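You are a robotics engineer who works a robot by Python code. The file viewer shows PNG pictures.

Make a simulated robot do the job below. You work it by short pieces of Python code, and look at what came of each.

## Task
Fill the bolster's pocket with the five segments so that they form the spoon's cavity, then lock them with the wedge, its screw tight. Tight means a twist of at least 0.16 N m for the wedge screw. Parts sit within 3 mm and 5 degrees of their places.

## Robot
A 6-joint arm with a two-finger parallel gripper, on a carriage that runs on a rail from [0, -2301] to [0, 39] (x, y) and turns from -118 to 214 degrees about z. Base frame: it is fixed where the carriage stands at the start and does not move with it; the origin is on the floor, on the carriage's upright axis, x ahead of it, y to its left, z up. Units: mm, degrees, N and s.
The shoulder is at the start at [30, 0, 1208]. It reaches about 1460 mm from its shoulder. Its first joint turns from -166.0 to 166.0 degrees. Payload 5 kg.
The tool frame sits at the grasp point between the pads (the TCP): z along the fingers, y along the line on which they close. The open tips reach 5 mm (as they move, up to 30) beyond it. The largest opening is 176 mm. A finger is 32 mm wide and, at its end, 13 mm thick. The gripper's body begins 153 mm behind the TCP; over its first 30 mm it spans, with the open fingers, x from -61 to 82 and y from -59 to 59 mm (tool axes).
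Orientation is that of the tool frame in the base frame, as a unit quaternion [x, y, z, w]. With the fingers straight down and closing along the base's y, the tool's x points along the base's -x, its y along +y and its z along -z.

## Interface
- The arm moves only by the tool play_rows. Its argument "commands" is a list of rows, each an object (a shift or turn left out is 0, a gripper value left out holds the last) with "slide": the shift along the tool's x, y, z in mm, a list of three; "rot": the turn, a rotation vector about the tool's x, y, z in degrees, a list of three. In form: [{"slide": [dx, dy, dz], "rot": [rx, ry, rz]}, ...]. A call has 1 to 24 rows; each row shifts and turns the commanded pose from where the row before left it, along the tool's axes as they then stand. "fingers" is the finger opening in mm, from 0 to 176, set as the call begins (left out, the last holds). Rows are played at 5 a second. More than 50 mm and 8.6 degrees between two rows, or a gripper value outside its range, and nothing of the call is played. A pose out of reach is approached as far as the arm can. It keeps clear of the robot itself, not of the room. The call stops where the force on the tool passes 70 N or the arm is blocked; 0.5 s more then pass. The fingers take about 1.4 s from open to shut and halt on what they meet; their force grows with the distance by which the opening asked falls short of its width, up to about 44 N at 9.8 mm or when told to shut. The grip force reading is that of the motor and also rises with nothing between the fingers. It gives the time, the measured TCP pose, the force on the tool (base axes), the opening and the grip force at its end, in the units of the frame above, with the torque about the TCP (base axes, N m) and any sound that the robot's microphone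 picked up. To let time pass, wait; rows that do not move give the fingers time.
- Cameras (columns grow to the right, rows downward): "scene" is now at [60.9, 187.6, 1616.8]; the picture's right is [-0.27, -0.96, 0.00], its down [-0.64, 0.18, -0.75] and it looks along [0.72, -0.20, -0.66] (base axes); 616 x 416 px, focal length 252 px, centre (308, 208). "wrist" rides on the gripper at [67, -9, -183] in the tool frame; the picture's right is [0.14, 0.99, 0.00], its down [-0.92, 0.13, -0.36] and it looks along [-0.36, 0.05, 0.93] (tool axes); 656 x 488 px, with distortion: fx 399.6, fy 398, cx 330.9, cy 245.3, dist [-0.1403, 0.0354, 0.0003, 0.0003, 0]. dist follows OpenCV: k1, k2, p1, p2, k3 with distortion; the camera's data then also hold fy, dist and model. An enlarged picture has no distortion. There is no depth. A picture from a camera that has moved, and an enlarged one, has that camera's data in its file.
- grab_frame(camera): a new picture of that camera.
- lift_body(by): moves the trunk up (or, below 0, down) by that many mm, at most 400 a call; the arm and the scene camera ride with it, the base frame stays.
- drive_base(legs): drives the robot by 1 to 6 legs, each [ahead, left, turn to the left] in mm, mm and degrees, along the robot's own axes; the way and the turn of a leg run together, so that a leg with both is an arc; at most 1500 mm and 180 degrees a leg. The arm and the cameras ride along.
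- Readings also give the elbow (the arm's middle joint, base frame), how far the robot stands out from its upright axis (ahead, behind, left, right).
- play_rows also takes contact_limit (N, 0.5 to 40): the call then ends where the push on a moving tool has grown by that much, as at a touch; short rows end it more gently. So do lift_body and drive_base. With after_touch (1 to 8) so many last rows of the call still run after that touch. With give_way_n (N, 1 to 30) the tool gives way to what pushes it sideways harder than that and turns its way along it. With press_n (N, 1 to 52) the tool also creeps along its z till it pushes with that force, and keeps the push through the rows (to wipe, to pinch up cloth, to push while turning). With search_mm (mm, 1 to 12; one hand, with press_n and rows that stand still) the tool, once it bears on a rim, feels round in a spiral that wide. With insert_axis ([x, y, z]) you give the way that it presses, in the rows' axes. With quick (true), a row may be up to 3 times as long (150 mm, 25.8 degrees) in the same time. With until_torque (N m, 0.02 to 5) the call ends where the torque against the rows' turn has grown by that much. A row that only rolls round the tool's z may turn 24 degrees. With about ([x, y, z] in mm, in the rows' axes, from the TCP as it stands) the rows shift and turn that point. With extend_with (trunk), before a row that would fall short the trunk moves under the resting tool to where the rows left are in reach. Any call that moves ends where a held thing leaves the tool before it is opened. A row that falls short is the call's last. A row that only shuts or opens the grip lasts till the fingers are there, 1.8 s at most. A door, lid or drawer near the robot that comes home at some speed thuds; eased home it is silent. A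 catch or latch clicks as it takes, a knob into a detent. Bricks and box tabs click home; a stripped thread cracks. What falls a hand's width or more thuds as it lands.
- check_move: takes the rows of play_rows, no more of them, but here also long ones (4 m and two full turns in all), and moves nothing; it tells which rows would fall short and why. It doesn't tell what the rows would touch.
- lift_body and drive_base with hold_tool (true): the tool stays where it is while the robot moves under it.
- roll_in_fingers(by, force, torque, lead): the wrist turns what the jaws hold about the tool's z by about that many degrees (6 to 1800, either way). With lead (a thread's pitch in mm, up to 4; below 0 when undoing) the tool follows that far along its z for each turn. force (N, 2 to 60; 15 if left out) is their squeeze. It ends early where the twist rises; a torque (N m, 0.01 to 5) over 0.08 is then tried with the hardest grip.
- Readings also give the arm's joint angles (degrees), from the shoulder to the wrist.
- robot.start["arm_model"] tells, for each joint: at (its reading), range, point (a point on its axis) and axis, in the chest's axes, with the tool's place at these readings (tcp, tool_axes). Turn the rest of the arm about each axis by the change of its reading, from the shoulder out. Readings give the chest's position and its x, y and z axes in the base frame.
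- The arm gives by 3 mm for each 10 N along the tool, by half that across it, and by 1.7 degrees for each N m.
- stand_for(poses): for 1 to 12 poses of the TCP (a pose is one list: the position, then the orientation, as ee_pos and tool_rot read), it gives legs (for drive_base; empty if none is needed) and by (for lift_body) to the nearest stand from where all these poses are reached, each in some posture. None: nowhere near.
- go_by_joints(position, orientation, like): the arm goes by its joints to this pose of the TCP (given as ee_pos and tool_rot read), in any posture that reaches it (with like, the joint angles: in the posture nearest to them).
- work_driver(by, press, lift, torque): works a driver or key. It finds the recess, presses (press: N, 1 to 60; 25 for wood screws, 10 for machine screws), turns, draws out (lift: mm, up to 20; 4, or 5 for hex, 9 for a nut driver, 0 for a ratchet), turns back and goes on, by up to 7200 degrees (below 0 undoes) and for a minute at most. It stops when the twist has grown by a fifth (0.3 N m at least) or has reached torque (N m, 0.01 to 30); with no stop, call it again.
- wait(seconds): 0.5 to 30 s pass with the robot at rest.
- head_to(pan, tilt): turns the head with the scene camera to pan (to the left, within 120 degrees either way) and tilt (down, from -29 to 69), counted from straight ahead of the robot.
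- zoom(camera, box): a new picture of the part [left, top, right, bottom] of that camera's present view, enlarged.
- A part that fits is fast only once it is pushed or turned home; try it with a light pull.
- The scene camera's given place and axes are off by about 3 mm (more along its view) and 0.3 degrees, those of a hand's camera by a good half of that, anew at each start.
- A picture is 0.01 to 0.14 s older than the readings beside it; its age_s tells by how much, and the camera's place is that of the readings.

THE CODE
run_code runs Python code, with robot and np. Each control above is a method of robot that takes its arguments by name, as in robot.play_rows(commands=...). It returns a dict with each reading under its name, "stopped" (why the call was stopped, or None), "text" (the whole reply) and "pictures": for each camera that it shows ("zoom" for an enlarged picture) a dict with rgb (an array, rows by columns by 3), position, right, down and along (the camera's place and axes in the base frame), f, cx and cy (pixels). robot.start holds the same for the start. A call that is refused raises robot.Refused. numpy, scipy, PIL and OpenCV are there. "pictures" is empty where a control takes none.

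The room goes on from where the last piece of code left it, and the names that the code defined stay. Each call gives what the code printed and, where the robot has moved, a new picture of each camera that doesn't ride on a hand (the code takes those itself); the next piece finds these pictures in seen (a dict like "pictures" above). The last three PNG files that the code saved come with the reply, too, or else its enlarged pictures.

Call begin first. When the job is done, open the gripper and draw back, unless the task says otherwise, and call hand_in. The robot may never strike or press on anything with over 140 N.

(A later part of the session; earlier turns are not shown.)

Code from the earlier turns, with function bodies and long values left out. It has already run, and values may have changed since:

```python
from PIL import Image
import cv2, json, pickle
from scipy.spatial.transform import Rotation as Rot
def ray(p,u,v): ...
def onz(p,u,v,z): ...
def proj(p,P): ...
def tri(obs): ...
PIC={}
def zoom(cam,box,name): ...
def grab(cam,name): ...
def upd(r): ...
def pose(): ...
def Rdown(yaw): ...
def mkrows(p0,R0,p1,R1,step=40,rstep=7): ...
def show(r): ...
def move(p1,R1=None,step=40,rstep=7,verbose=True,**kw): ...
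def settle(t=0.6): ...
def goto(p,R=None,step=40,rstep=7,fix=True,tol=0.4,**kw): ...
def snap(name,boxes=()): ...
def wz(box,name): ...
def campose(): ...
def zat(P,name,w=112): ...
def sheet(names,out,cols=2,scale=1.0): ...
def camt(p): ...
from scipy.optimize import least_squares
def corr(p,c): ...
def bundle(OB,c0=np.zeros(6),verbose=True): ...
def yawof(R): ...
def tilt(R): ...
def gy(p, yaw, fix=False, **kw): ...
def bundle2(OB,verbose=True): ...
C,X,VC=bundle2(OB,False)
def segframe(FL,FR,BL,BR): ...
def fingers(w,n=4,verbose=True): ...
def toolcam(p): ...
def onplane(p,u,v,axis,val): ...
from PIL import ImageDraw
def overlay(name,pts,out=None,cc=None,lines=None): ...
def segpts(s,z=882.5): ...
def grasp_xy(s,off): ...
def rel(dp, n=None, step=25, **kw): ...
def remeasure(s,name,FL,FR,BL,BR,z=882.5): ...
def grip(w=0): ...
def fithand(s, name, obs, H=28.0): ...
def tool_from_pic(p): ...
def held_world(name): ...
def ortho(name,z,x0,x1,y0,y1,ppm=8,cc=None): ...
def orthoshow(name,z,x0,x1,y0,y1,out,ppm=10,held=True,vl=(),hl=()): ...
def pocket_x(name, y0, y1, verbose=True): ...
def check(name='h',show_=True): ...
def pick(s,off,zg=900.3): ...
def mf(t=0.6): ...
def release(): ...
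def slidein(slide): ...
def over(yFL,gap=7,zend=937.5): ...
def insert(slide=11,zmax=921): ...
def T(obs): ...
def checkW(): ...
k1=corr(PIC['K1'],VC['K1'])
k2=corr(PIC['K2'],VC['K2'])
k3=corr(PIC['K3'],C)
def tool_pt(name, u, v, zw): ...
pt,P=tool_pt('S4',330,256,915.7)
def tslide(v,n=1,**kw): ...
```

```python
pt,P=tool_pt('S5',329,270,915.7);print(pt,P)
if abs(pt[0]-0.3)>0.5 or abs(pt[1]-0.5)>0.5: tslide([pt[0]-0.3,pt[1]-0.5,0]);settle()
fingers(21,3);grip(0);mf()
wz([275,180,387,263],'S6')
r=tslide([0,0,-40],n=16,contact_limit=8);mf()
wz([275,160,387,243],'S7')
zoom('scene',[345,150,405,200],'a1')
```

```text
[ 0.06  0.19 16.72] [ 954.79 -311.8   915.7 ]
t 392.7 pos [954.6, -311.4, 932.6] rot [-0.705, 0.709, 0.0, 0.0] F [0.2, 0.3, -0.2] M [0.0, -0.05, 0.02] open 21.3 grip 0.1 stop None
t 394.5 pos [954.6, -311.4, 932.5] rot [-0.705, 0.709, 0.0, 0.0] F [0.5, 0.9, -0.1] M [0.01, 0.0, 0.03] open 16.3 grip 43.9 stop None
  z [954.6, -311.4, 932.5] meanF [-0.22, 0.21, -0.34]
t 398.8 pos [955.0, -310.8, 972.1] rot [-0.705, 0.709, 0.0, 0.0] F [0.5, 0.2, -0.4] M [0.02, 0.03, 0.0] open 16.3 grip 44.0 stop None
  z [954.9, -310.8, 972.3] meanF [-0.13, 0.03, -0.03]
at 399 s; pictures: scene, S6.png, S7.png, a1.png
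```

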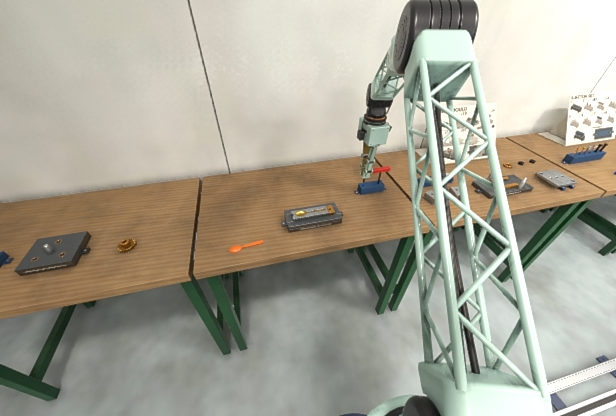

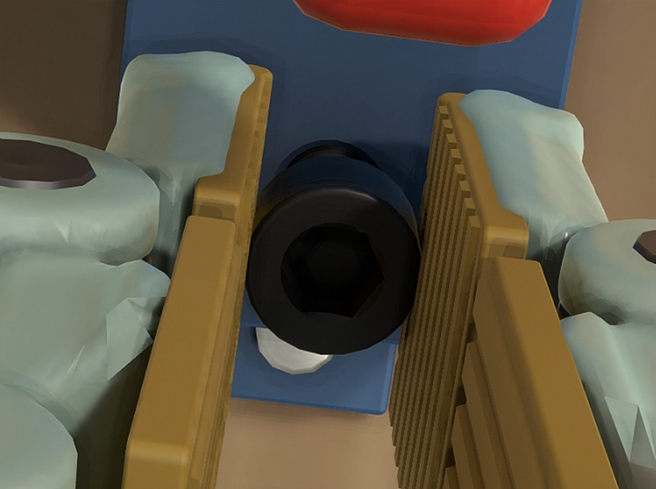

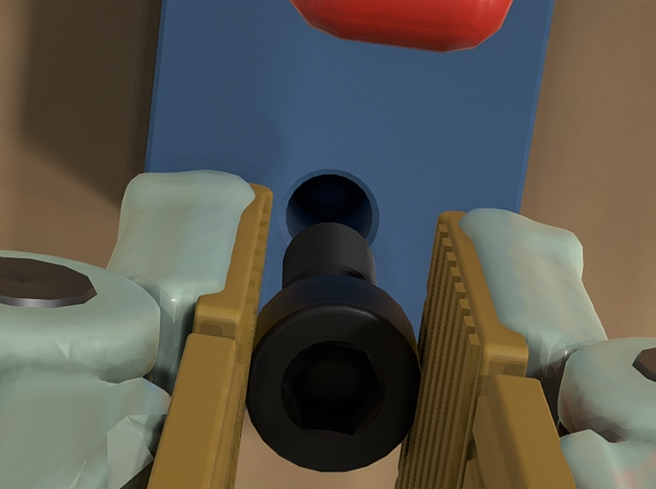

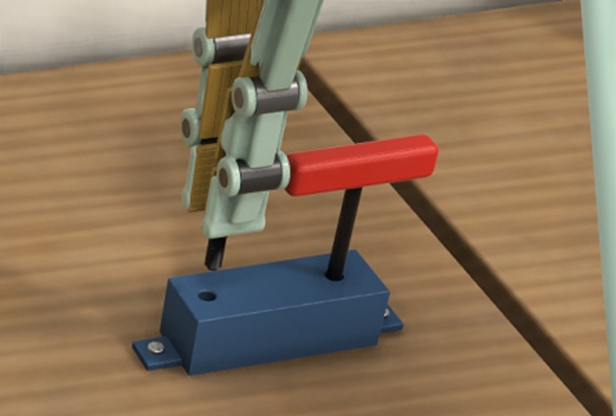

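```python
q=toolcam(PIC['S7']);im=Image.fromarray((255*(PIC['S7']['rgb']/255.)**0.55).astype(np.uint8));d=ImageDraw.Draw(im)
hp=onplane(q,333,388,2,16.9);print('head top',hp)
def circ(q,c,r,n=40):
    a=np.linspace(0,2*np.pi,n);return [tuple(x) for x in proj(q,np.array(c)+np.c_[r*np.cos(a),r*np.sin(a),0*a])]
d.line(circ(q,hp,8),fill=(255,0,0));d.line(circ(q,hp+[0,0,10],8),fill=(255,255,0))
for L,c in ((30,(0,255,0)),(35,(0,255,255)),(40,(255,0,255))):d.line(circ(q,hp+[0,0,10+L],5),fill=c)
im.save('o1.png')
sc=corr(PIC['a1'],np.zeros(6));o,dd=ray(sc,213,265);o2,d2=ray(sc,206,297)
print('tip',o+dd*(955-o[0])/dd[0],'holder hole',o2+d2*(955-o2[0])/d2[0])
rel([0,0,30]);rel([0,40,0])
gy([825.5,-100.6,1000],90,step=25);settle(1)
move([825.5,-100.6,970],Rdown(90),step=5,contact_limit=4);settle(1)
wz([265,130,405,234],'S8')
```

```text
head top [ 0.04  0.57 16.9 ]
tip [ 955.   -308.42  906.01] holder hole [ 955.   -307.61  883.27]
t 400.3 pos [955.2, -311.9, 1000.6] rot [-0.705, 0.709, 0.0, 0.0] F [-0.5, 0.3, -0.5] M [-0.01, -0.03, 0.02] open 16.3 grip 43.4 stop None
t 401.1 pos [956.2, -271.9, 1001.5] rot [-0.705, 0.709, -0.003, -0.003] F [0.4, 0.7, -0.1] M [-0.05, 0.01, 0.0] open 16.3 grip 43.7 stop None
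t 404.0 pos [824.0, -97.6, 1001.7] rot [0.708, -0.706, -0.003, -0.001] F [0.0, -0.8, -0.3] M [0.06, 0.01, 0.01] open 16.3 grip 43.7 stop None
t 406.9 pos [824.6, -103.2, 971.0] rot [0.707, -0.707, 0.0, -0.002] F [-0.7, 0.4, -0.3] M [-0.01, -0.01, -0.01] open 16.3 grip 43.2 stop None
at 408 s; pictures: scene, o1.png, S8.png
```

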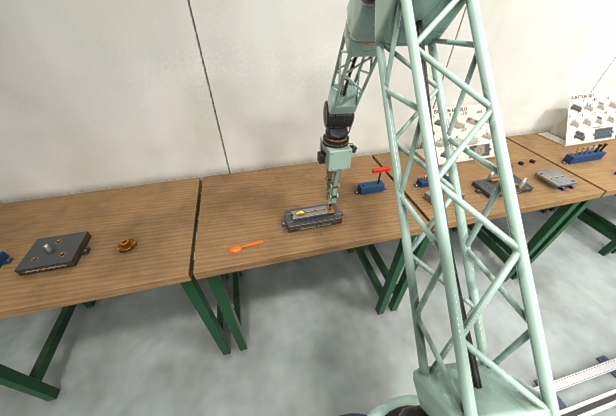

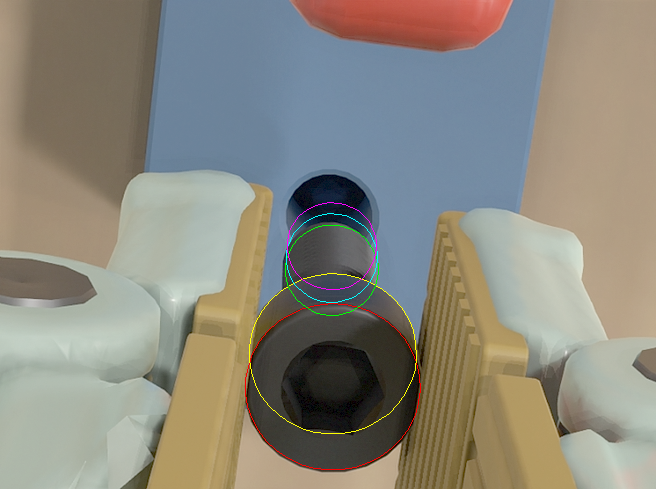

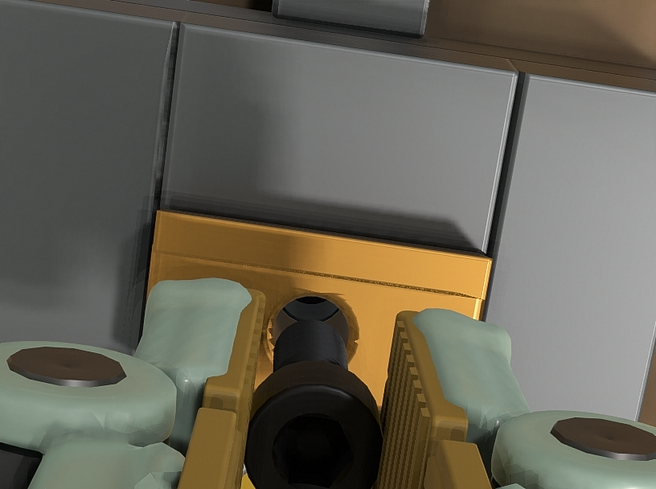

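```python
a,Pa=tool_pt('S8',157,210,898.2);b,Pb=tool_pt('S8',492,257,898.2);print(a,b,np.linalg.norm(a-b))
hole=(a+b)/2+[-14.55,0,0];print('hole in tool',hole, tool_pt('S8',313,339,898.2)[0])
tslide([hole[0]-0.05,hole[1]-0.55,0]);settle()
tslide([0,0,10],n=5,contact_limit=4);settle(1)
wz([265,130,405,234],'S9');print(tilt(tool_from_pic(PIC['S9'])[1]))
```

```text
[ 13.98 -23.38  72.26] [13.94 24.29 72.1 ] 47.66699860602879
hole in tool [-0.59  0.46 72.18] [-1.41  0.88 72.23]
t 408.4 pos [823.4, -101.5, 971.6] rot [0.707, -0.707, 0.001, -0.001] F [-0.4, 1.0, -0.2] M [0.03, 0.0, 0.01] open 16.3 grip 43.8 stop None
t 410.5 pos [824.1, -102.2, 958.8] rot [0.707, -0.707, 0.0, -0.002] F [0.8, 0.6, 0.1] M [0.04, 0.04, -0.01] open 16.3 grip 43.6 stop None
[0.14 0.23]
at 412 s; pictures: scene, S9.png
```

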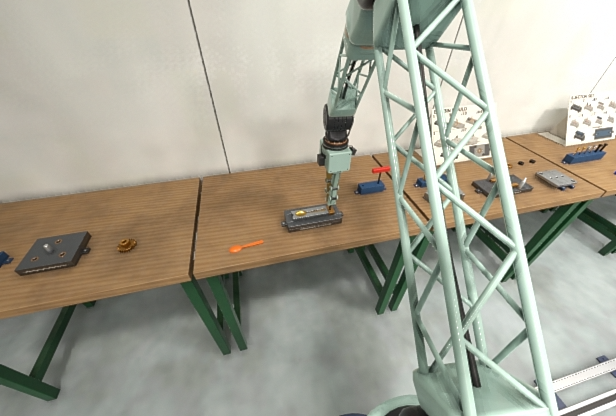

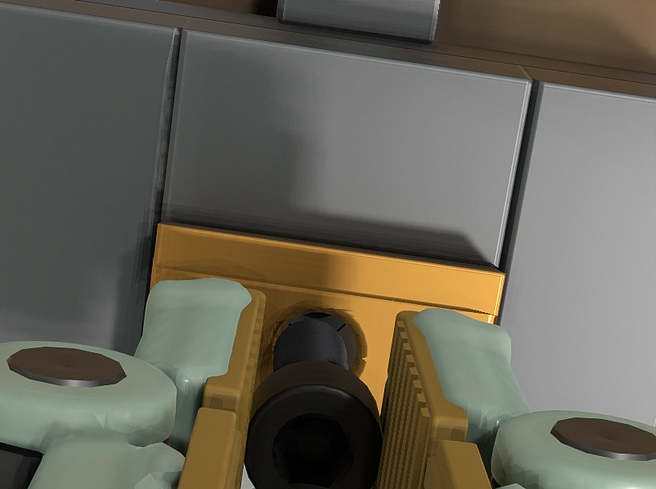

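```python
a,Pa=tool_pt('S9',159,223,898.2);b,Pb=tool_pt('S9',505,272,898.2);print(a,b,np.linalg.norm(a-b))
hole=(a+b)/2+[-14.55,0,0];print('hole in tool',hole)
tslide([hole[0]-0.05,hole[1]-0.55,0]);settle()
r=rel([0,0,-36],n=24,contact_limit=5);mf()
wz([265,130,405,234],'S10')
zoom('scene',[305,185,357,220],'a1')
```

```text
[ 14.28 -22.37  62.37] [14.15 25.12 62.25] 47.492312803539676
hole in tool [-0.34  1.37 62.31]
t 412.0 pos [824.5, -102.3, 960.1] rot [0.707, -0.707, 0.001, -0.002] F [0.0, -0.4, -0.7] M [0.02, -0.02, 0.02] open 16.3 grip 43.7 stop None
t 417.5 pos [825.1, -101.3, 929.6] rot [0.707, -0.707, 0.001, -0.001] F [0.1, 0.5, -0.2] M [-0.04, 0.02, 0.01] open 16.3 grip 43.2 stop stopped in row 22: the force on the tool changed by as much as was asked; the commanded pose now lies on the row's line, as far along as the tool got
  z [825.1, -101.4, 929.6] meanF [-0.38, -0.06, -0.11]
at 418 s; pictures: scene, S10.png, a1.png
```

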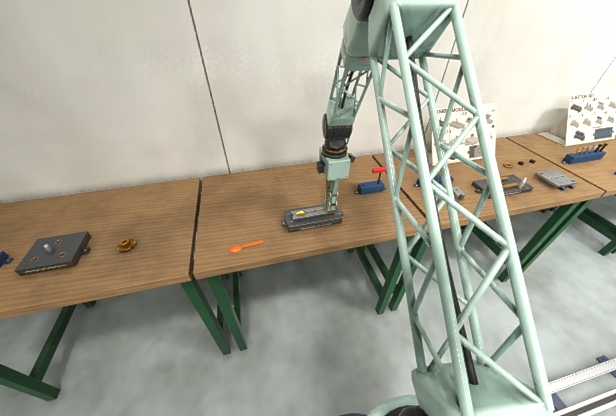

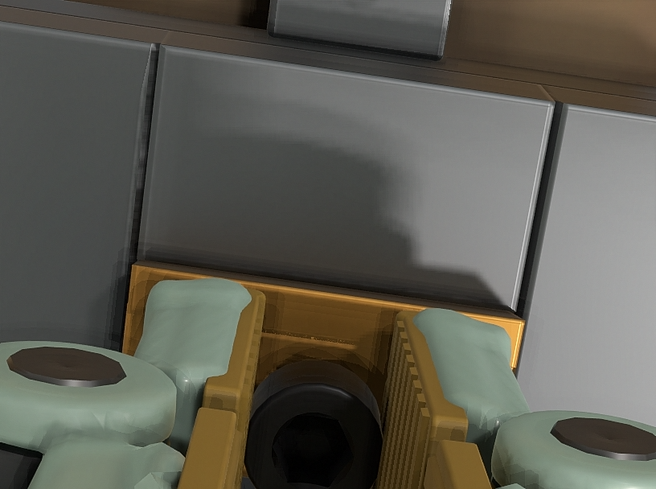

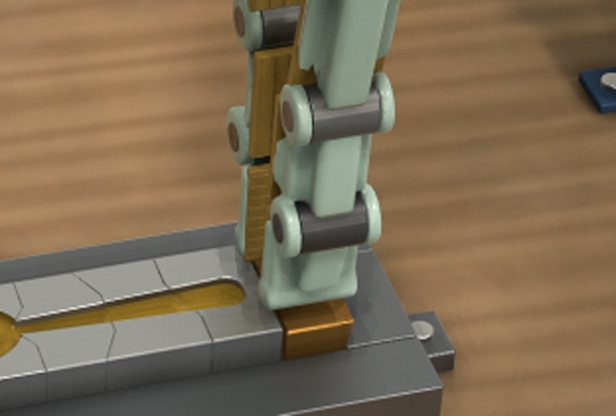

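```python
fingers(24,3);rel([0,0,3.2]);mf()
wz([265,150,405,254],'S11')
r=upd(robot.roll_in_fingers(by=360,force=15,torque=0.06,lead=1.5));print(r['text'])
settle();wz([265,150,405,254],'S12')
zoom('scene',[305,185,357,220],'a1')
```

```text
t 419.0 pos [825.1, -101.4, 929.7] rot [0.707, -0.707, 0.001, -0.001] F [1.1, 0.1, 0.1] M [0.03, 0.0, 0.0] open 23.9 grip 0.3 stop None
t 419.5 pos [825.4, -101.5, 932.8] rot [0.707, -0.707, 0.001, -0.001] F [-0.5, 0.4, 0.1] M [0.0, -0.03, 0.02] open 23.9 grip 0.0 stop None
  z [825.5, -101.5, 932.4] meanF [0.16, -0.16, 0.04]
time_s: 437.4
ee_pos: [826.3, -101.1, 931.8]
tool_rot: [0.707, 0.707, 0.0, 0.0]
ft_force: [-0.3, 0.3, 0.5]
mean force: [-0.11, 0.18, 0.14]
moment: [-0.01, -0.01, 0.01]
opening: 25.4
finger_force: 0.5
joint angles: [7.3, 46.0, 0.0, 99.5, 0.0, 34.5, 82.7]
elbow: [522.9, -64.7, 1628.6]
trunk travel left (down, up): [-175.0, 175.0]
robot x, y, heading: [-2.2, -1.2, 0.2]
stands out: [887.0, 247.0, 351.0, 2531.0]
chest position: [-0.7, -1.3, 1208.5]
chest axes: [[1.0, 0.0, 0.0], [0.0, 1.0, 0.0], [0.0, 0.0, 1.0]]
head pan, tilt: [-14.0, 41.7]
fingers rolled: 360.0
strokes: 3
at 438 s; pictures: scene, S11.png, S12.png, a1.png
```

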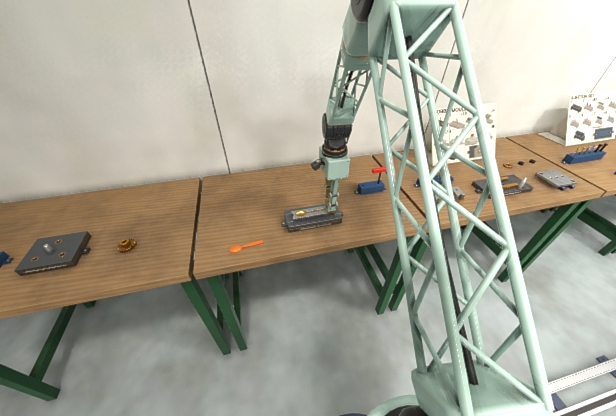

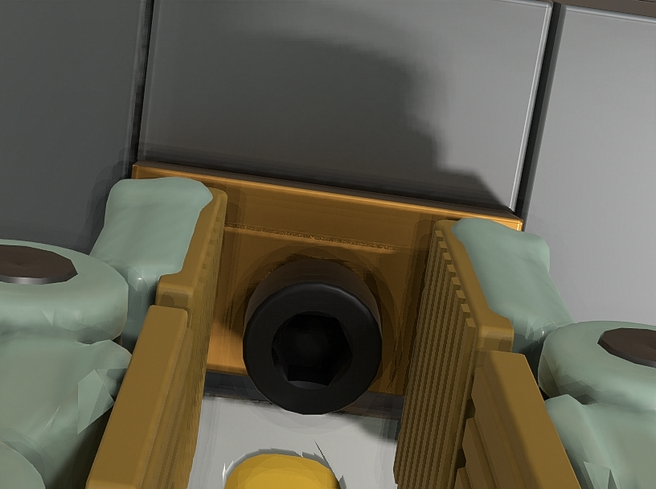

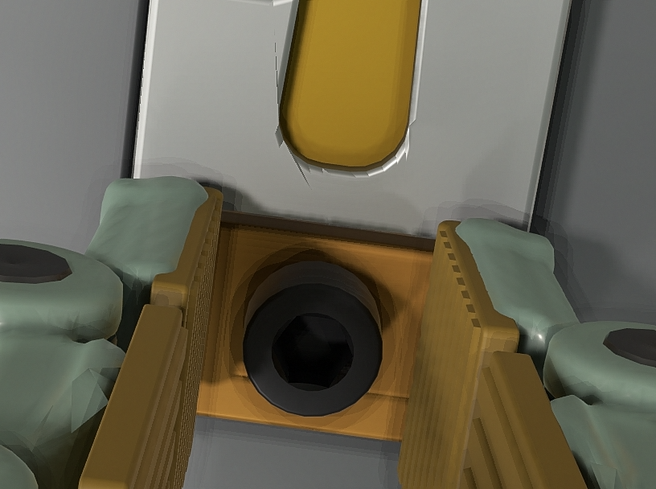

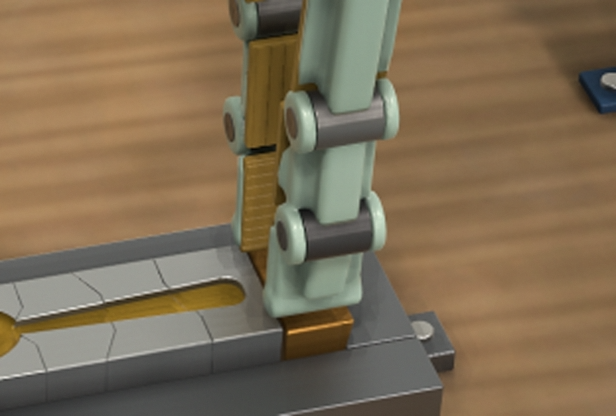

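```python
r=upd(robot.roll_in_fingers(by=900,force=15,torque=0.3,lead=1.5));print(r['text'])
settle();wz([265,150,405,254],'S13')
zoom('scene',[305,185,357,220],'a1')
```

```text
time_s: 490.9
ee_pos: [825.4, -101.0, 928.5]
tool_rot: [0.71, 0.704, -0.004, 0.006]
ft_force: [0.8, 0.8, -0.1]
mean force: [-0.22, 0.05, -0.07]
moment: [0.0, 0.01, 0.0]
opening: 25.4
finger_force: 0.1
joint angles: [6.9, 46.1, 0.0, 99.9, -1.4, 33.7, 84.8]
elbow: [527.6, -61.7, 1625.7]
trunk travel left (down, up): [-175.0, 175.0]
robot x, y, heading: [-2.2, -1.2, 0.2]
stands out: [885.0, 247.0, 351.0, 2531.0]
chest position: [-0.7, -1.3, 1208.5]
chest axes: [[1.0, 0.0, 0.0], [0.0, 1.0, 0.0], [0.0, 0.0, 1.0]]
head pan, tilt: [-14.0, 41.7]
fingers rolled: 900.0
strokes: 6
at 492 s; pictures: scene, S13.png, a1.png
```

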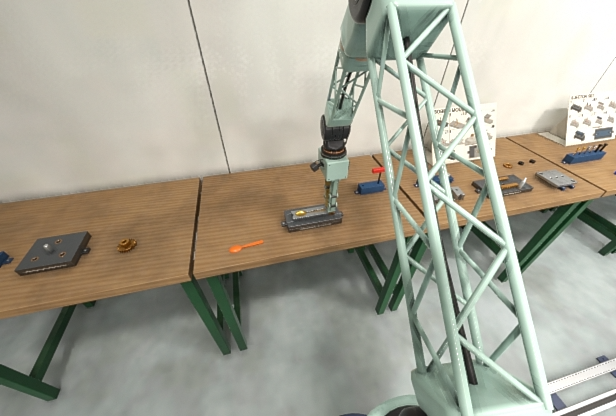

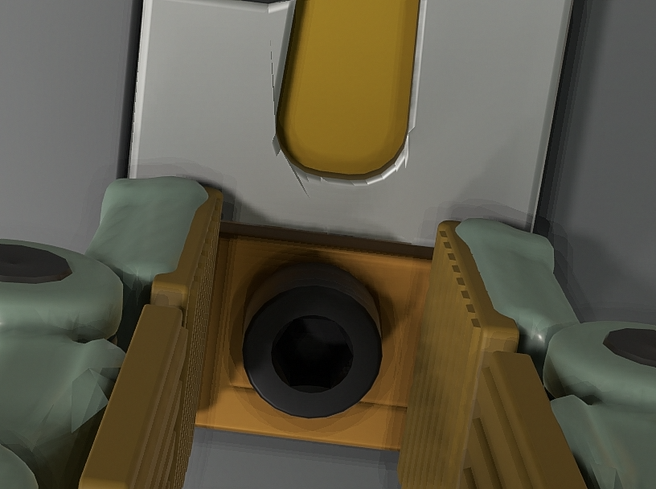

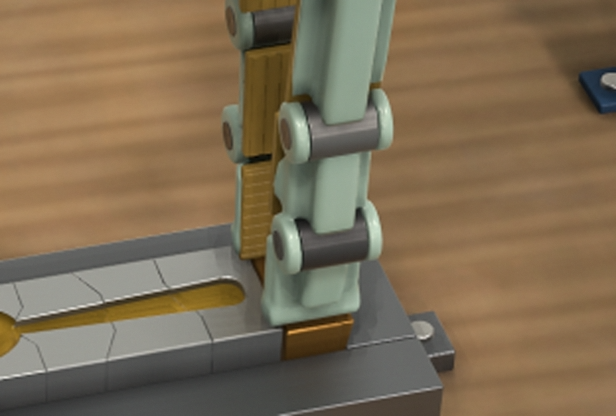

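```python
rel([0,0,25],step=8);fingers(110,5)
gy([825,-50,945],-90);settle(1)
zat([825,-100.8,903],'S14',112)
zoom('scene',[305,190,357,225],'a1')
gy([825,-150,945],-90);settle(1)
zat([825,-100.8,903],'S15',112)
```

```text
t 492.7 pos [825.0, -100.4, 953.3] rot [0.71, 0.704, -0.003, 0.007] F [0.5, -1.0, -0.2] M [0.02, 0.01, 0.03] open 25.4 grip 0.1 stop None
t 494.7 pos [825.0, -100.8, 953.1] rot [0.71, 0.704, -0.004, 0.006] F [0.2, -0.8, -0.1] M [0.01, 0.0, -0.01] open 109.6 grip 0.0 stop None
t 496.1 pos [823.7, -50.8, 945.7] rot [0.707, 0.707, 0.003, 0.002] F [-1.3, -0.9, -0.3] M [0.03, -0.01, -0.03] open 109.6 grip 0.0 stop None
t 498.6 pos [826.2, -147.5, 944.7] rot [0.708, 0.707, -0.001, -0.003] F [-0.1, 0.1, -0.4] M [0.01, -0.01, -0.01] open 109.6 grip 0.0 stop None
at 500 s; pictures: scene, S14.png, a1.png, S15.png
```

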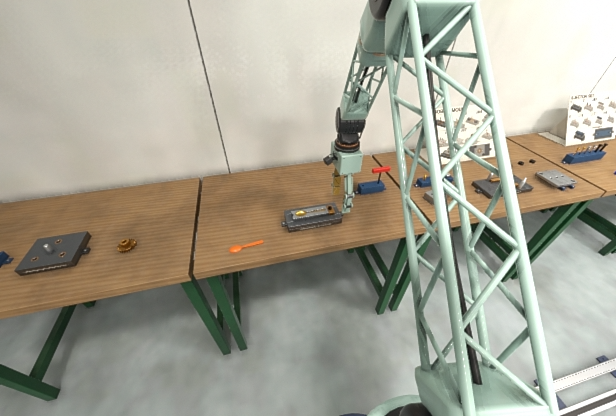

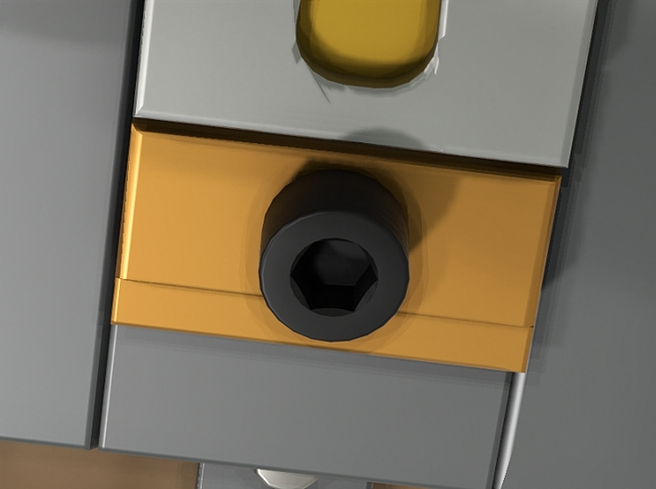

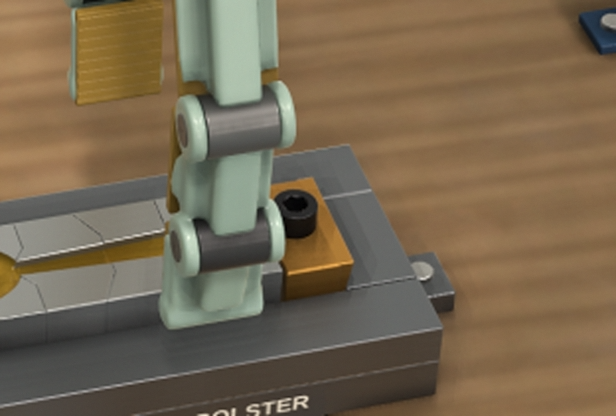

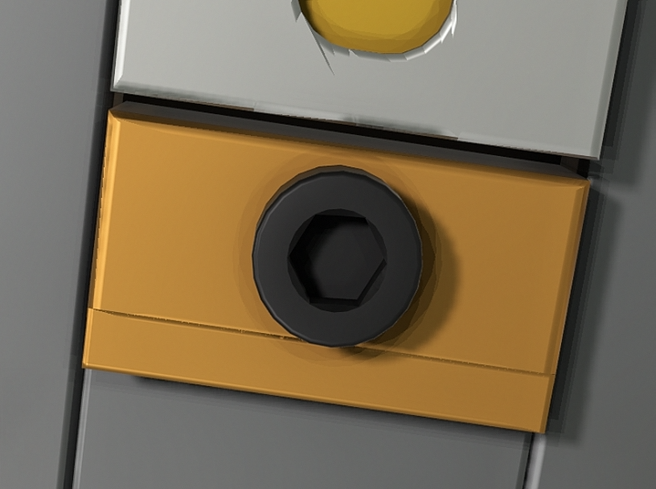

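```python
o={'S14':[(335,276),(132,124),(560,175),(110,323),(526,373)],'S15':[(337,257),(108,108),(589,181),(82,367),(545,432)]}
R_=[T([(n,*o[n][i]) for n in o]) for i in range(5)]
for x in R_:print(x)
print('head top above wedge',R_[0][0][2]-np.mean([x[0][2] for x in R_[1:]]))
# head height, from the view in the holder
```

```text
(array([ 824.77, -100.93,  906.13]), array([0.54, 0.54]))
(array([800.68, -90.92, 895.19]), array([0.54, 0.54]))
(array([848.99, -91.27, 894.11]), array([0.42, 0.42]))
(array([ 800.67, -116.35,  894.8 ]), array([0.45, 0.45]))
(array([ 849.01, -116.32,  895.15]), array([0.46, 0.46]))
head top above wedge 11.315659313972674
at 500 s; pictures: none, as the robot has not moved
```

```python
fingers(28,6)
gy([825.2,-100.9,950],-90);settle(1)
move([825.2,-100.9,932],Rdown(-90),step=3,contact_limit=4);settle(1)
wz([265,150,405,254],'S16');print(tilt(tool_from_pic(PIC['S16'])[1]))
```

```text
t 501.7 pos [826.2, -147.5, 944.7] rot [0.708, 0.707, -0.001, -0.003] F [0.0, 0.2, 0.2] M [0.0, 0.01, 0.0] open 28.6 grip 0.1 stop None
t 503.1 pos [825.5, -102.4, 948.3] rot [0.708, 0.707, 0.001, 0.001] F [1.1, 0.8, -0.5] M [0.03, 0.02, -0.01] open 28.6 grip 0.1 stop None
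t 505.6 pos [826.7, -100.9, 932.4] rot [0.708, 0.707, 0.001, 0.001] F [0.1, -0.4, 0.3] M [0.02, 0.05, -0.02] open 28.6 grip 0.1 stop None
[0.18 0.08]
at 507 s; pictures: scene, S16.png
```

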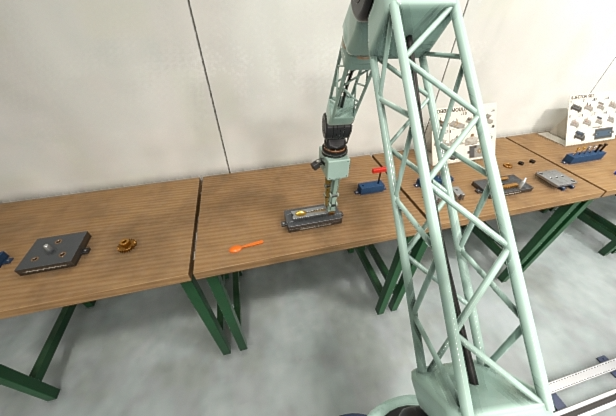

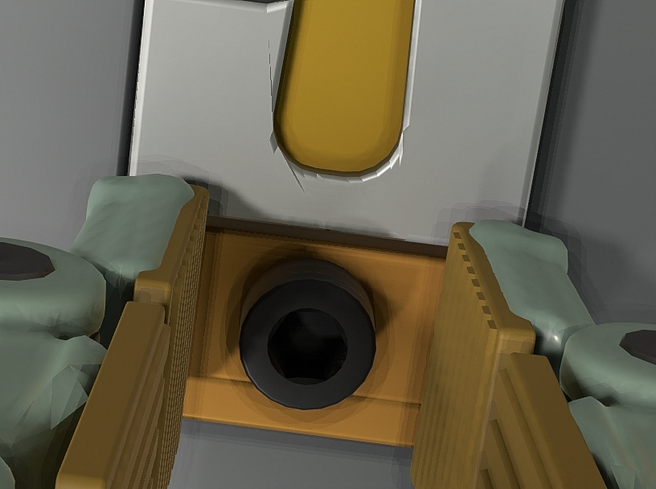

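```python
pt,P=tool_pt('S16',307,344,909.4);print(pt,P)
tslide([pt[0]-0.05,pt[1]-0.55,pt[2]-19.6],n=3,contact_limit=4);mf()
r=upd(robot.roll_in_fingers(by=600,force=15,torque=0.3,lead=1.0));print(r['text'])
settle();wz([265,150,405,254],'S17')
```

```text
[-0.4  -0.1  22.96] [ 824.93 -100.34  909.4 ]
t 507.7 pos [825.4, -102.2, 928.2] rot [0.708, 0.707, 0.001, 0.001] F [0.4, 0.4, 0.1] M [0.01, 0.06, -0.02] open 28.6 grip 0.1 stop None
  z [825.3, -102.2, 928.5] meanF [0.2, -0.15, -0.17]
time_s: 530.0
ee_pos: [825.1, -101.3, 927.1]
tool_rot: [0.809, 0.588, 0.0, -0.001]
ft_force: [-0.3, 0.2, -1.1]
mean force: [0.2, -0.19, 0.15]
moment: [0.02, 0.0, 0.04]
opening: 25.3
finger_force: 0.0
joint angles: [7.3, 46.3, 0.0, 99.5, 0.1, 34.3, 100.5]
elbow: [528.5, -61.4, 1625.7]
trunk travel left (down, up): [-175.0, 175.0]
robot x, y, heading: [-2.2, -1.2, 0.2]
stands out: [894.0, 247.0, 351.0, 2531.0]
chest position: [-0.7, -1.3, 1208.5]
chest axes: [[1.0, 0.0, 0.0], [0.0, 1.0, 0.0], [0.0, 0.0, 1.0]]
head pan, tilt: [-14.0, 41.7]
fingers rolled: 205.0
strokes: 3
stopped: the twist at the wrist rose to the torque asked for
at 531 s; pictures: scene, S17.png
```

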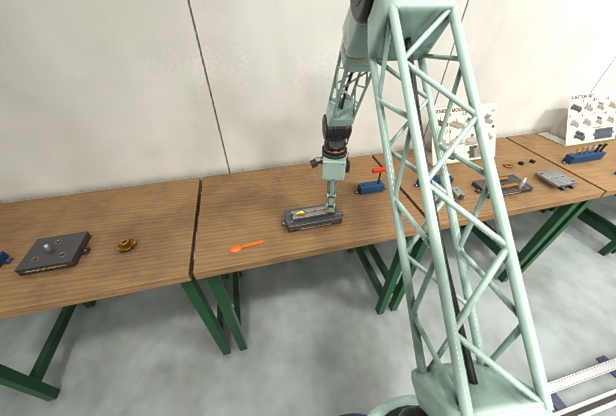

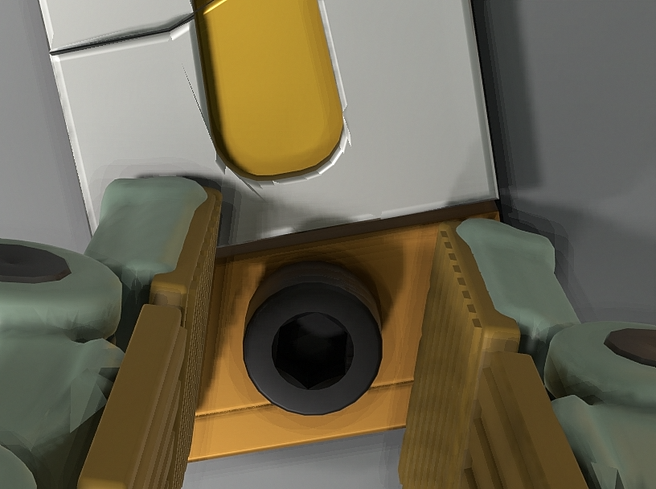

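```python
rel([0,0,1.2]);r=settle();show(r)
M0=np.mean([settle(0.5)['moment'][2] for i in range(4)]);print('M0',M0)
grip(0);mf();wz([275,180,387,263],'T0');y0=yawof(pose()[1])
for i in range(14):
    r=upd(robot.play_rows(commands=[{'rot':[0,0,0.4]},{'rot':[0,0,0]}]))
    rs=[settle(0.5) for j in range(2)];M=np.mean([x['moment'][2] for x in rs])-M0
    print(i,'yaw %.2f'%(yawof(pose()[1])-y0),'Mz %.3f'%M,rs[-1]['mean force'],[l for l in r['text'].split('\n') if 'sound' in l or 'heard' in l])
    if abs(M)>0.27:break
wz([275,180,387,263],'T1')
for n in('T0','T1'):PIC[n+'g']={'rgb':(255*(PIC[n]['rgb']/255.)**0.55).astype(np.uint8)}
sheet(['T0g','T1g'],'s')
```

```text
t 531.0 pos [824.8, -102.3, 929.3] rot [0.809, 0.588, 0.0, -0.001] F [0.0, -0.5, 0.1] M [0.01, -0.03, -0.01] open 25.3 grip 0.1 stop None
t 531.6 pos [824.9, -102.3, 929.0] rot [0.809, 0.588, 0.0, -0.001] F [0.1, 0.3, -0.1] M [0.01, 0.03, 0.02] open 25.3 grip 0.1 stop None
M0 0.0025
t 535.1 pos [824.9, -102.3, 928.9] rot [0.808, 0.589, 0.0, -0.001] F [0.3, 0.3, -0.4] M [0.0, 0.02, 0.07] open 14.2 grip 43.8 stop None
  z [824.9, -102.3, 928.9] meanF [0.11, 0.0, 0.05]
0 yaw -0.25 Mz 0.122 [-0.3, 0.39, -0.09] []
1 yaw -0.48 Mz 0.138 [0.21, -0.21, 0.18] []
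2 yaw -0.99 Mz 0.107 [-0.15, 0.08, 0.51] []
3 yaw -1.40 Mz 0.107 [0.1, 0.3, 0.03] []
4 yaw -1.72 Mz 0.128 [-0.02, 0.43, 0.01] []
5 yaw -2.23 Mz 0.117 [-0.05, -0.07, -0.18] []
6 yaw -2.54 Mz 0.092 [-0.58, 0.35, -3.24] []
7 yaw -2.96 Mz 0.138 [-0.31, -0.06, -3.02] []
8 yaw -3.21 Mz 0.077 [-0.74, -0.15, -3.53] []
9 yaw -3.78 Mz 0.113 [-0.54, 0.16, -0.14] []
10 yaw -4.20 Mz 0.133 [-0.16, -0.11, 0.14] []
11 yaw -4.45 Mz 0.133 [-0.65, 0.16, 0.17] []
12 yaw -4.93 Mz 0.112 [-0.07, 0.33, 0.25] []
13 yaw -5.44 Mz 0.133 [-0.29, 0.24, 0.14] []
at 559 s; pictures: scene, T0.png, T1.png, s.png
```

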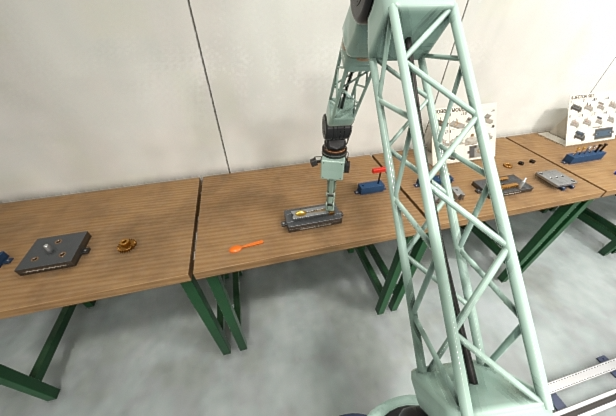

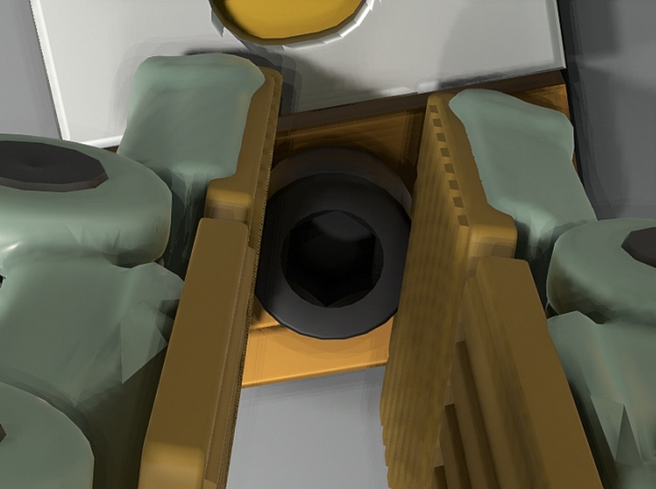

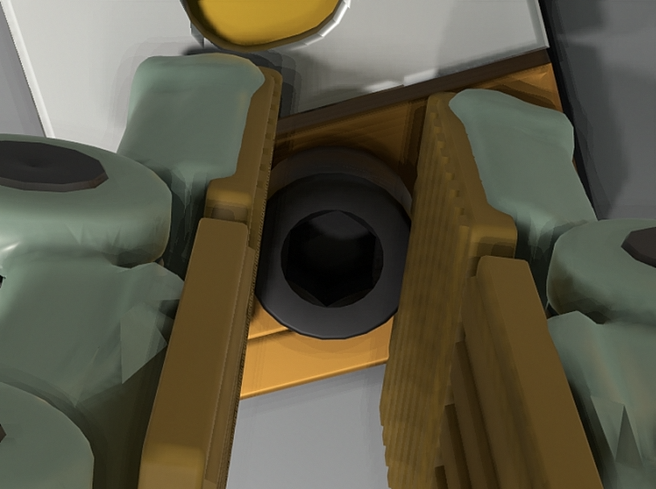

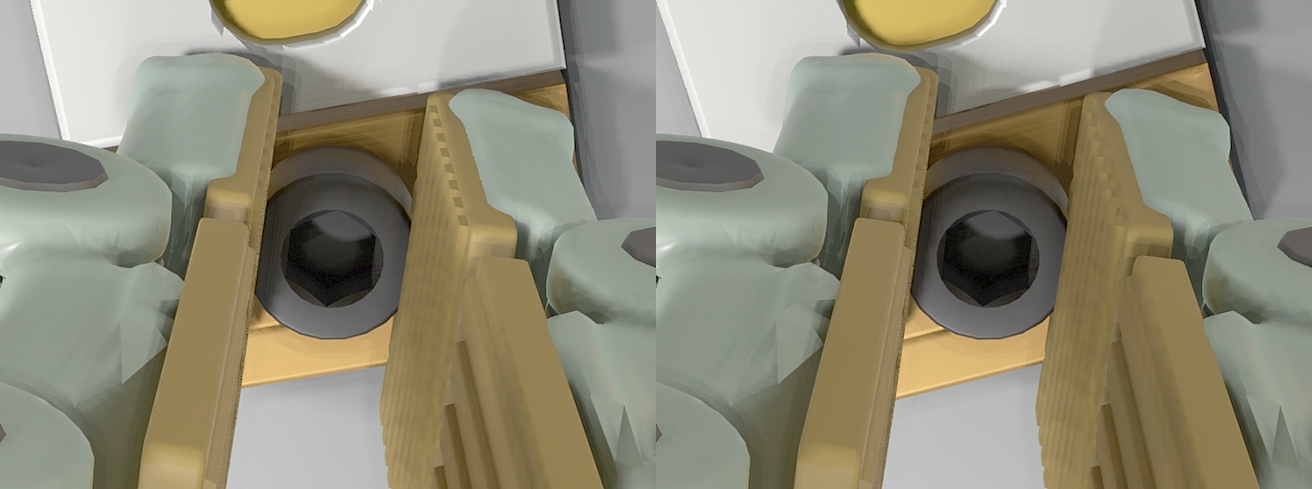

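```python
def twist(n,step,lim):
    y0=yawof(pose()[1])
    for i in range(n):
        r=upd(robot.play_rows(commands=[{'rot':[0,0,step/2]}]*2+[{'rot':[0,0,0]}]))
        rs=[settle(0.5) for j in range(3)];M=np.mean([x['moment'][2] for x in rs])-M0
        print(i,'yaw %.1f'%((yawof(pose()[1])-y0+180)%360-180),'Mz %.3f'%M,'end %.2f'%r['moment'][2],rs[-1]['mean force'],rs[-1]['joint angles'][-1],r['stopped'],[l for l in r['text'].split('\n') if 'sound' in l or 'heard' in l])
        if abs(M)>lim or r['stopped']:break
def hexpic(n):
    wz([275,180,387,263],n);PIC[n+'g']={'rgb':(255*(PIC[n]['rgb']/255.)**0.55).astype(np.uint8)}
twist(12,4,0.25);hexpic('T2');sheet(['T1g','T2g'],'s')
```

```text
0 yaw -4.0 Mz 0.151 end 0.33 [-0.19, 0.41, -0.09] 109.8 None []
1 yaw -8.0 Mz 0.141 end 0.38 [-0.38, 0.15, 0.21] 113.9 None []
2 yaw -11.7 Mz 0.171 end 0.38 [-0.33, 0.46, -0.24] 117.6 None []
3 yaw -15.7 Mz 0.188 end 0.38 [-0.23, -0.01, 0.47] 121.5 None []
4 yaw -20.1 Mz 0.168 end 0.36 [-0.31, 0.59, -0.36] 125.8 None []
5 yaw -24.0 Mz 0.154 end 0.42 [-0.36, -0.1, 0.19] 129.9 None []
6 yaw -28.0 Mz 0.168 end 0.23 [-0.42, 0.21, 2.81] 133.7 None []
7 yaw -31.8 Mz 0.178 end 0.35 [-0.29, 0.17, -0.23] 137.7 None []
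8 yaw -36.1 Mz 0.148 end 0.30 [-0.08, -0.05, 0.31] 141.9 None []
9 yaw -39.9 Mz 0.141 end 0.21 [-0.26, -0.51, -0.12] 145.7 None []
10 yaw -43.9 Mz 0.138 end 0.17 [2.53, -0.86, 0.32] 149.8 None []
11 yaw -48.0 Mz 0.128 end 0.15 [0.07, -0.05, 0.07] 153.9 None []
at 586 s; pictures: scene, T2.png, s.png
```

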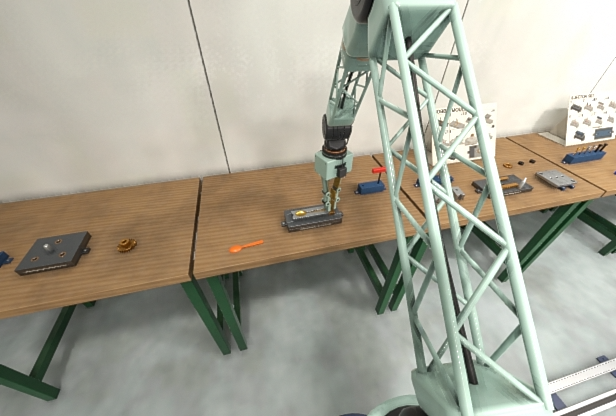

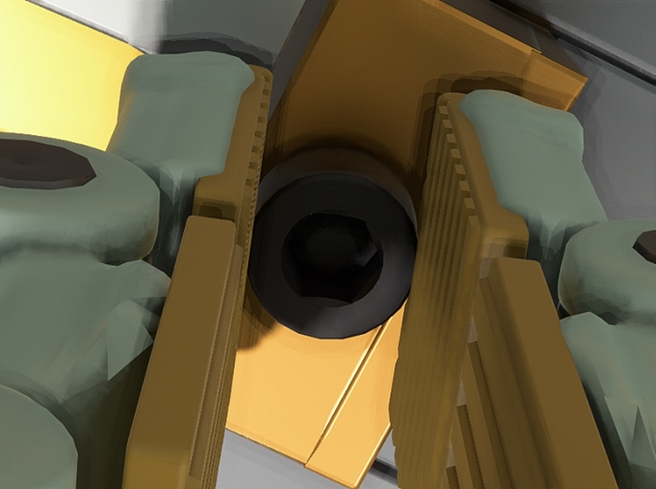

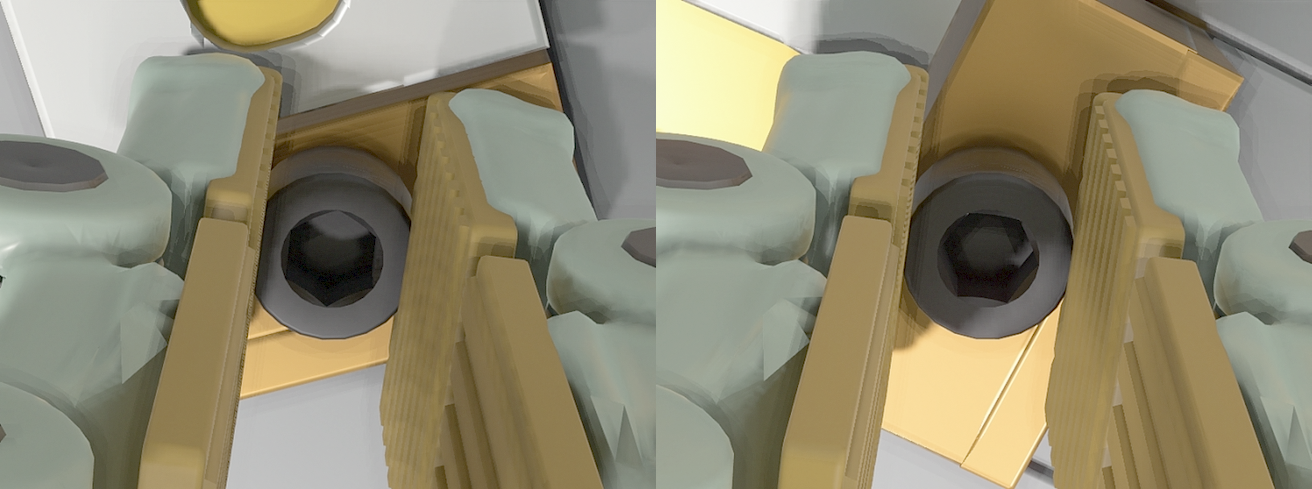

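```python
fingers(30,4);rel([0,0,30],step=8);rel([0,0,90]);fingers(90,3)
print(yawof(pose()[1]))
gy([880,-250,1060],-90)
gy([957,-340,1050],-90,step=25);settle(1);zat([956,-391,965],'K4',230)
gy([1000,-391,1050],0,step=25);settle(1);zat([956,-391,965],'K5',230)
gy([900,-391,1050],0,step=25);settle(1);zat([956,-391,955],'K6',230)
gy([957,-370,1050],90,step=25);settle(1);zat([956,-391,965],'K7',260)
sheet(['K4','K5','K6','K7'],'s')
```

```text
t 587.3 pos [825.0, -102.2, 929.3] rot [0.987, 0.159, 0.0, 0.0] F [-0.5, -0.5, 0.9] M [0.0, 0.0, 0.03] open 29.9 grip 0.1 stop None
t 588.6 pos [825.2, -101.1, 957.9] rot [0.987, 0.159, 0.0, 0.0] F [0.4, -0.4, -0.9] M [0.03, 0.01, -0.01] open 29.9 grip 0.3 stop None
t 589.9 pos [825.3, -100.8, 1047.3] rot [0.987, 0.159, 0.001, 0.0] F [0.8, 0.4, -0.2] M [0.03, 0.05, 0.01] open 29.9 grip 0.1 stop None
t 591.2 pos [825.3, -100.8, 1046.8] rot [0.987, 0.159, -0.001, 0.0] F [0.2, 0.3, 0.0] M [0.02, 0.0, -0.01] open 89.8 grip 0.0 stop None
-161.6971899616666
t 594.6 pos [880.7, -249.1, 1060.3] rot [0.705, 0.709, 0.002, 0.0] F [-0.4, 0.2, 0.8] M [-0.02, 0.01, -0.01] open 89.8 grip 0.0 stop None
t 596.5 pos [957.7, -342.6, 1050.7] rot [0.708, 0.706, -0.001, 0.0] F [0.0, 0.5, 0.1] M [-0.02, -0.01, -0.01] open 89.8 grip 0.1 stop None
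t 601.0 pos [999.6, -390.0, 1049.3] rot [0.0, 1.0, 0.002, 0.002] F [0.1, -0.8, 0.0] M [-0.02, 0.01, 0.0] open 89.8 grip 0.0 stop None
t 603.8 pos [899.6, -389.9, 1048.0] rot [0.0, 1.0, -0.003, -0.005] F [-0.3, -0.4, -0.7] M [0.01, 0.01, 0.03] open 89.8 grip 0.0 stop None
t 608.4 pos [958.4, -370.0, 1052.4] rot [0.709, -0.706, 0.0, -0.003] F [0.3, 0.2, -0.7] M [-0.02, -0.01, 0.01] open 89.8 grip 0.0 stop None
at 609 s; pictures: scene, K6.png, K7.png, s.png
```

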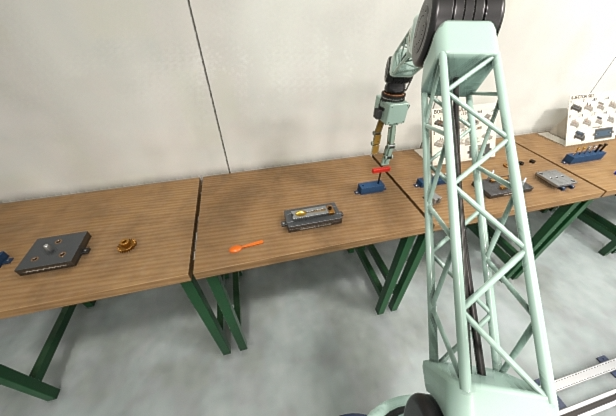

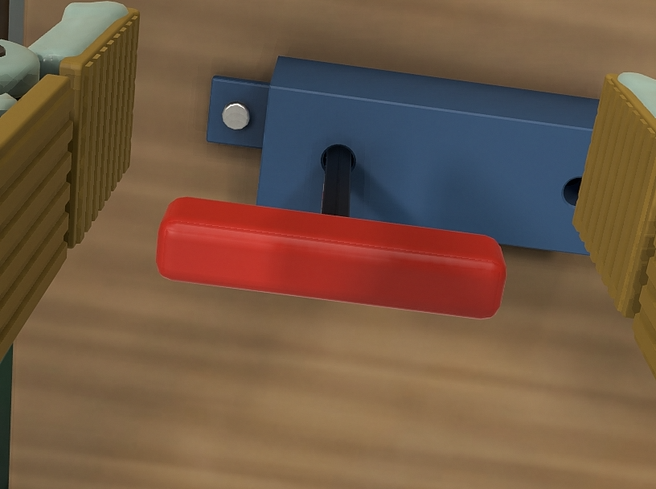

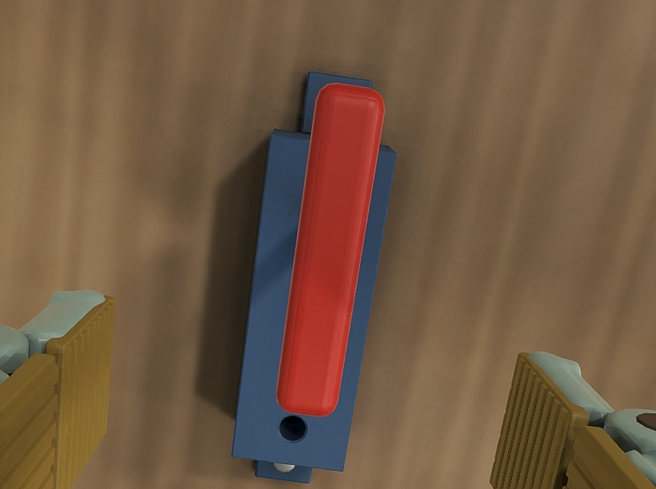

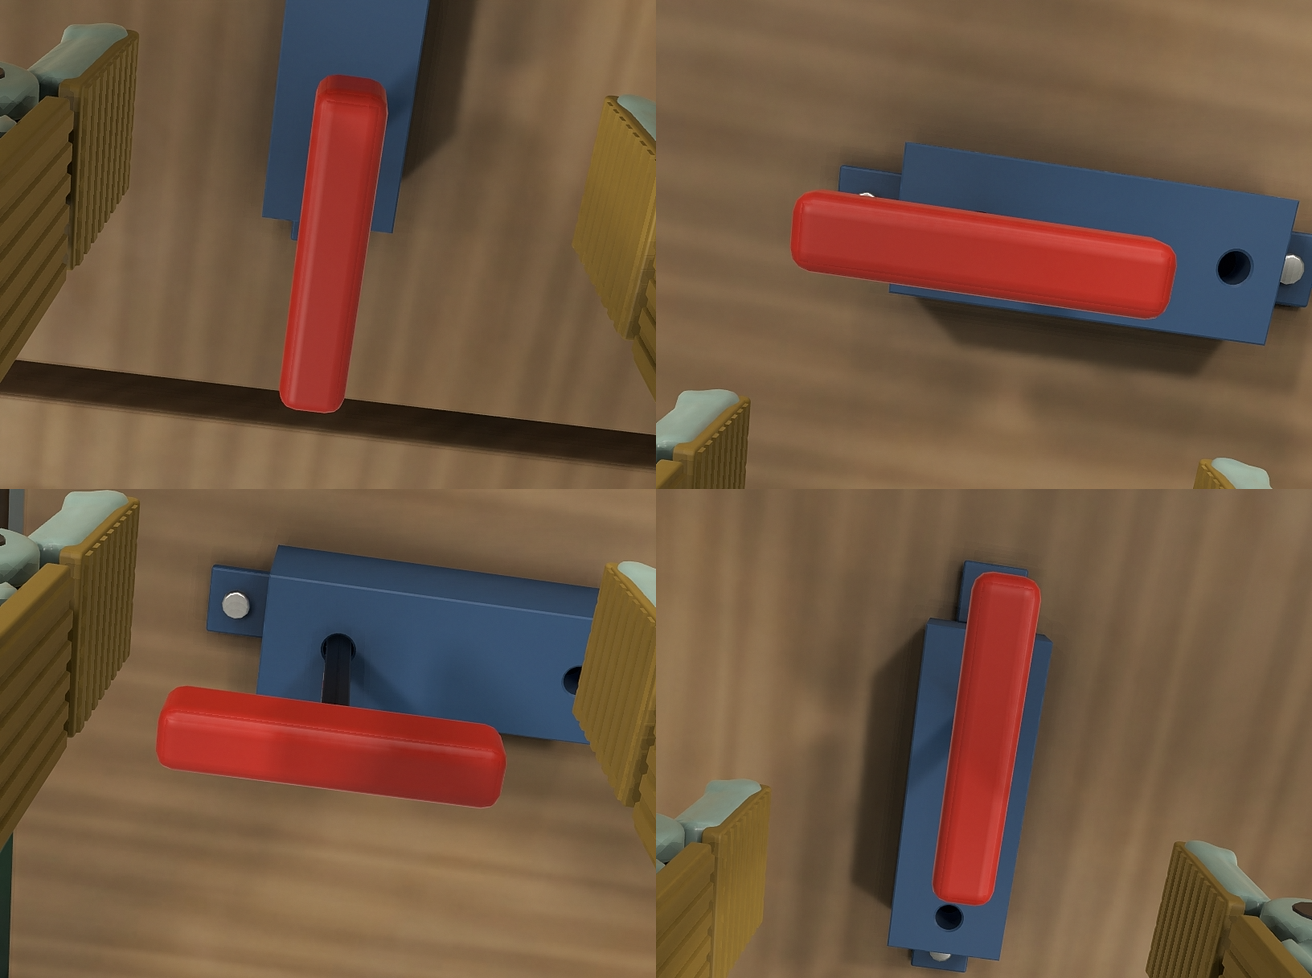

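```python
def redsupport(n,dirs):
    a=PIC[n]['rgb'].astype(float);m=((a[...,0]>1.9*a[...,1])&(a[...,0]>1.9*a[...,2])&(a[...,0]>70)&(a[...,2]>0.55*a[...,1])).astype(np.uint8)
    m=cv2.morphologyEx(m,cv2.MORPH_OPEN,np.ones((3,3)))
    k,lab,st,_=cv2.connectedComponentsWithStats(m);i=1+np.argmax(st[1:,4]);ys,xs=np.nonzero(lab==i)
    return (np.c_[xs+.5,ys+.5]@dirs.T).max(0)
ang=np.linspace(0,2*np.pi,48,endpoint=False);DIRS=np.c_[np.cos(ang),np.sin(ang)]
rs=np.random.RandomState(0);SP=rs.randn(500,3);SP/=np.linalg.norm(SP,axis=1)[:,None]
def boxpts(c,rv,h,r):
    P=np.sign(SP)*(np.array(h)-r)+SP*r
    return Rot.from_rotvec(np.radians(rv)).apply(P)+c
ks=['K4','K5','K6','K7'];SUP={n:redsupport(n,DIRS) for n in ks}
def f(x):
    P=boxpts(x[:3],x[3:6],x[6:9],x[9]);res=[]
    for i,n in enumerate(ks):
        v=np.r_[x[10+3*i:13+3*i],0,0,0]
        res+=list(((proj(corr(PIC[n],C+v),P)@DIRS.T).max(0)-SUP[n])/1.5)
    return np.r_[res,x[10:]/0.6]
so=least_squares(f,np.r_[955,-391,970,0,0,0,8,45,9,4,np.zeros(12)]);KEY=so.x[:10];print(KEY,np.sqrt(np.mean(so.fun**2)),np.sqrt(np.diag(np.linalg.inv(so.jac.T@so.jac)))[:10])
print('key hole',onz(corr(PIC['K6'],C),338,161,891.6),'screw hole',onz(corr(PIC['K5'],C),578,267,891.6),onz(corr(PIC['K7'],C),293,428,891.6))
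```

```text
[ 955.13 -391.67  967.27   -0.34   -0.01   -0.05    8.74   44.89   10.64    4.76] 0.29830546708789196 [0.33 0.31 1.07 0.33 0.53 0.07 0.1  0.2  0.37 0.29]
key hole [ 955.2  -391.82  891.6 ] screw hole [ 954.2  -311.49  891.6 ] [ 954.46 -312.92  891.6 ]
at 609 s; pictures: none, as the robot has not moved
```

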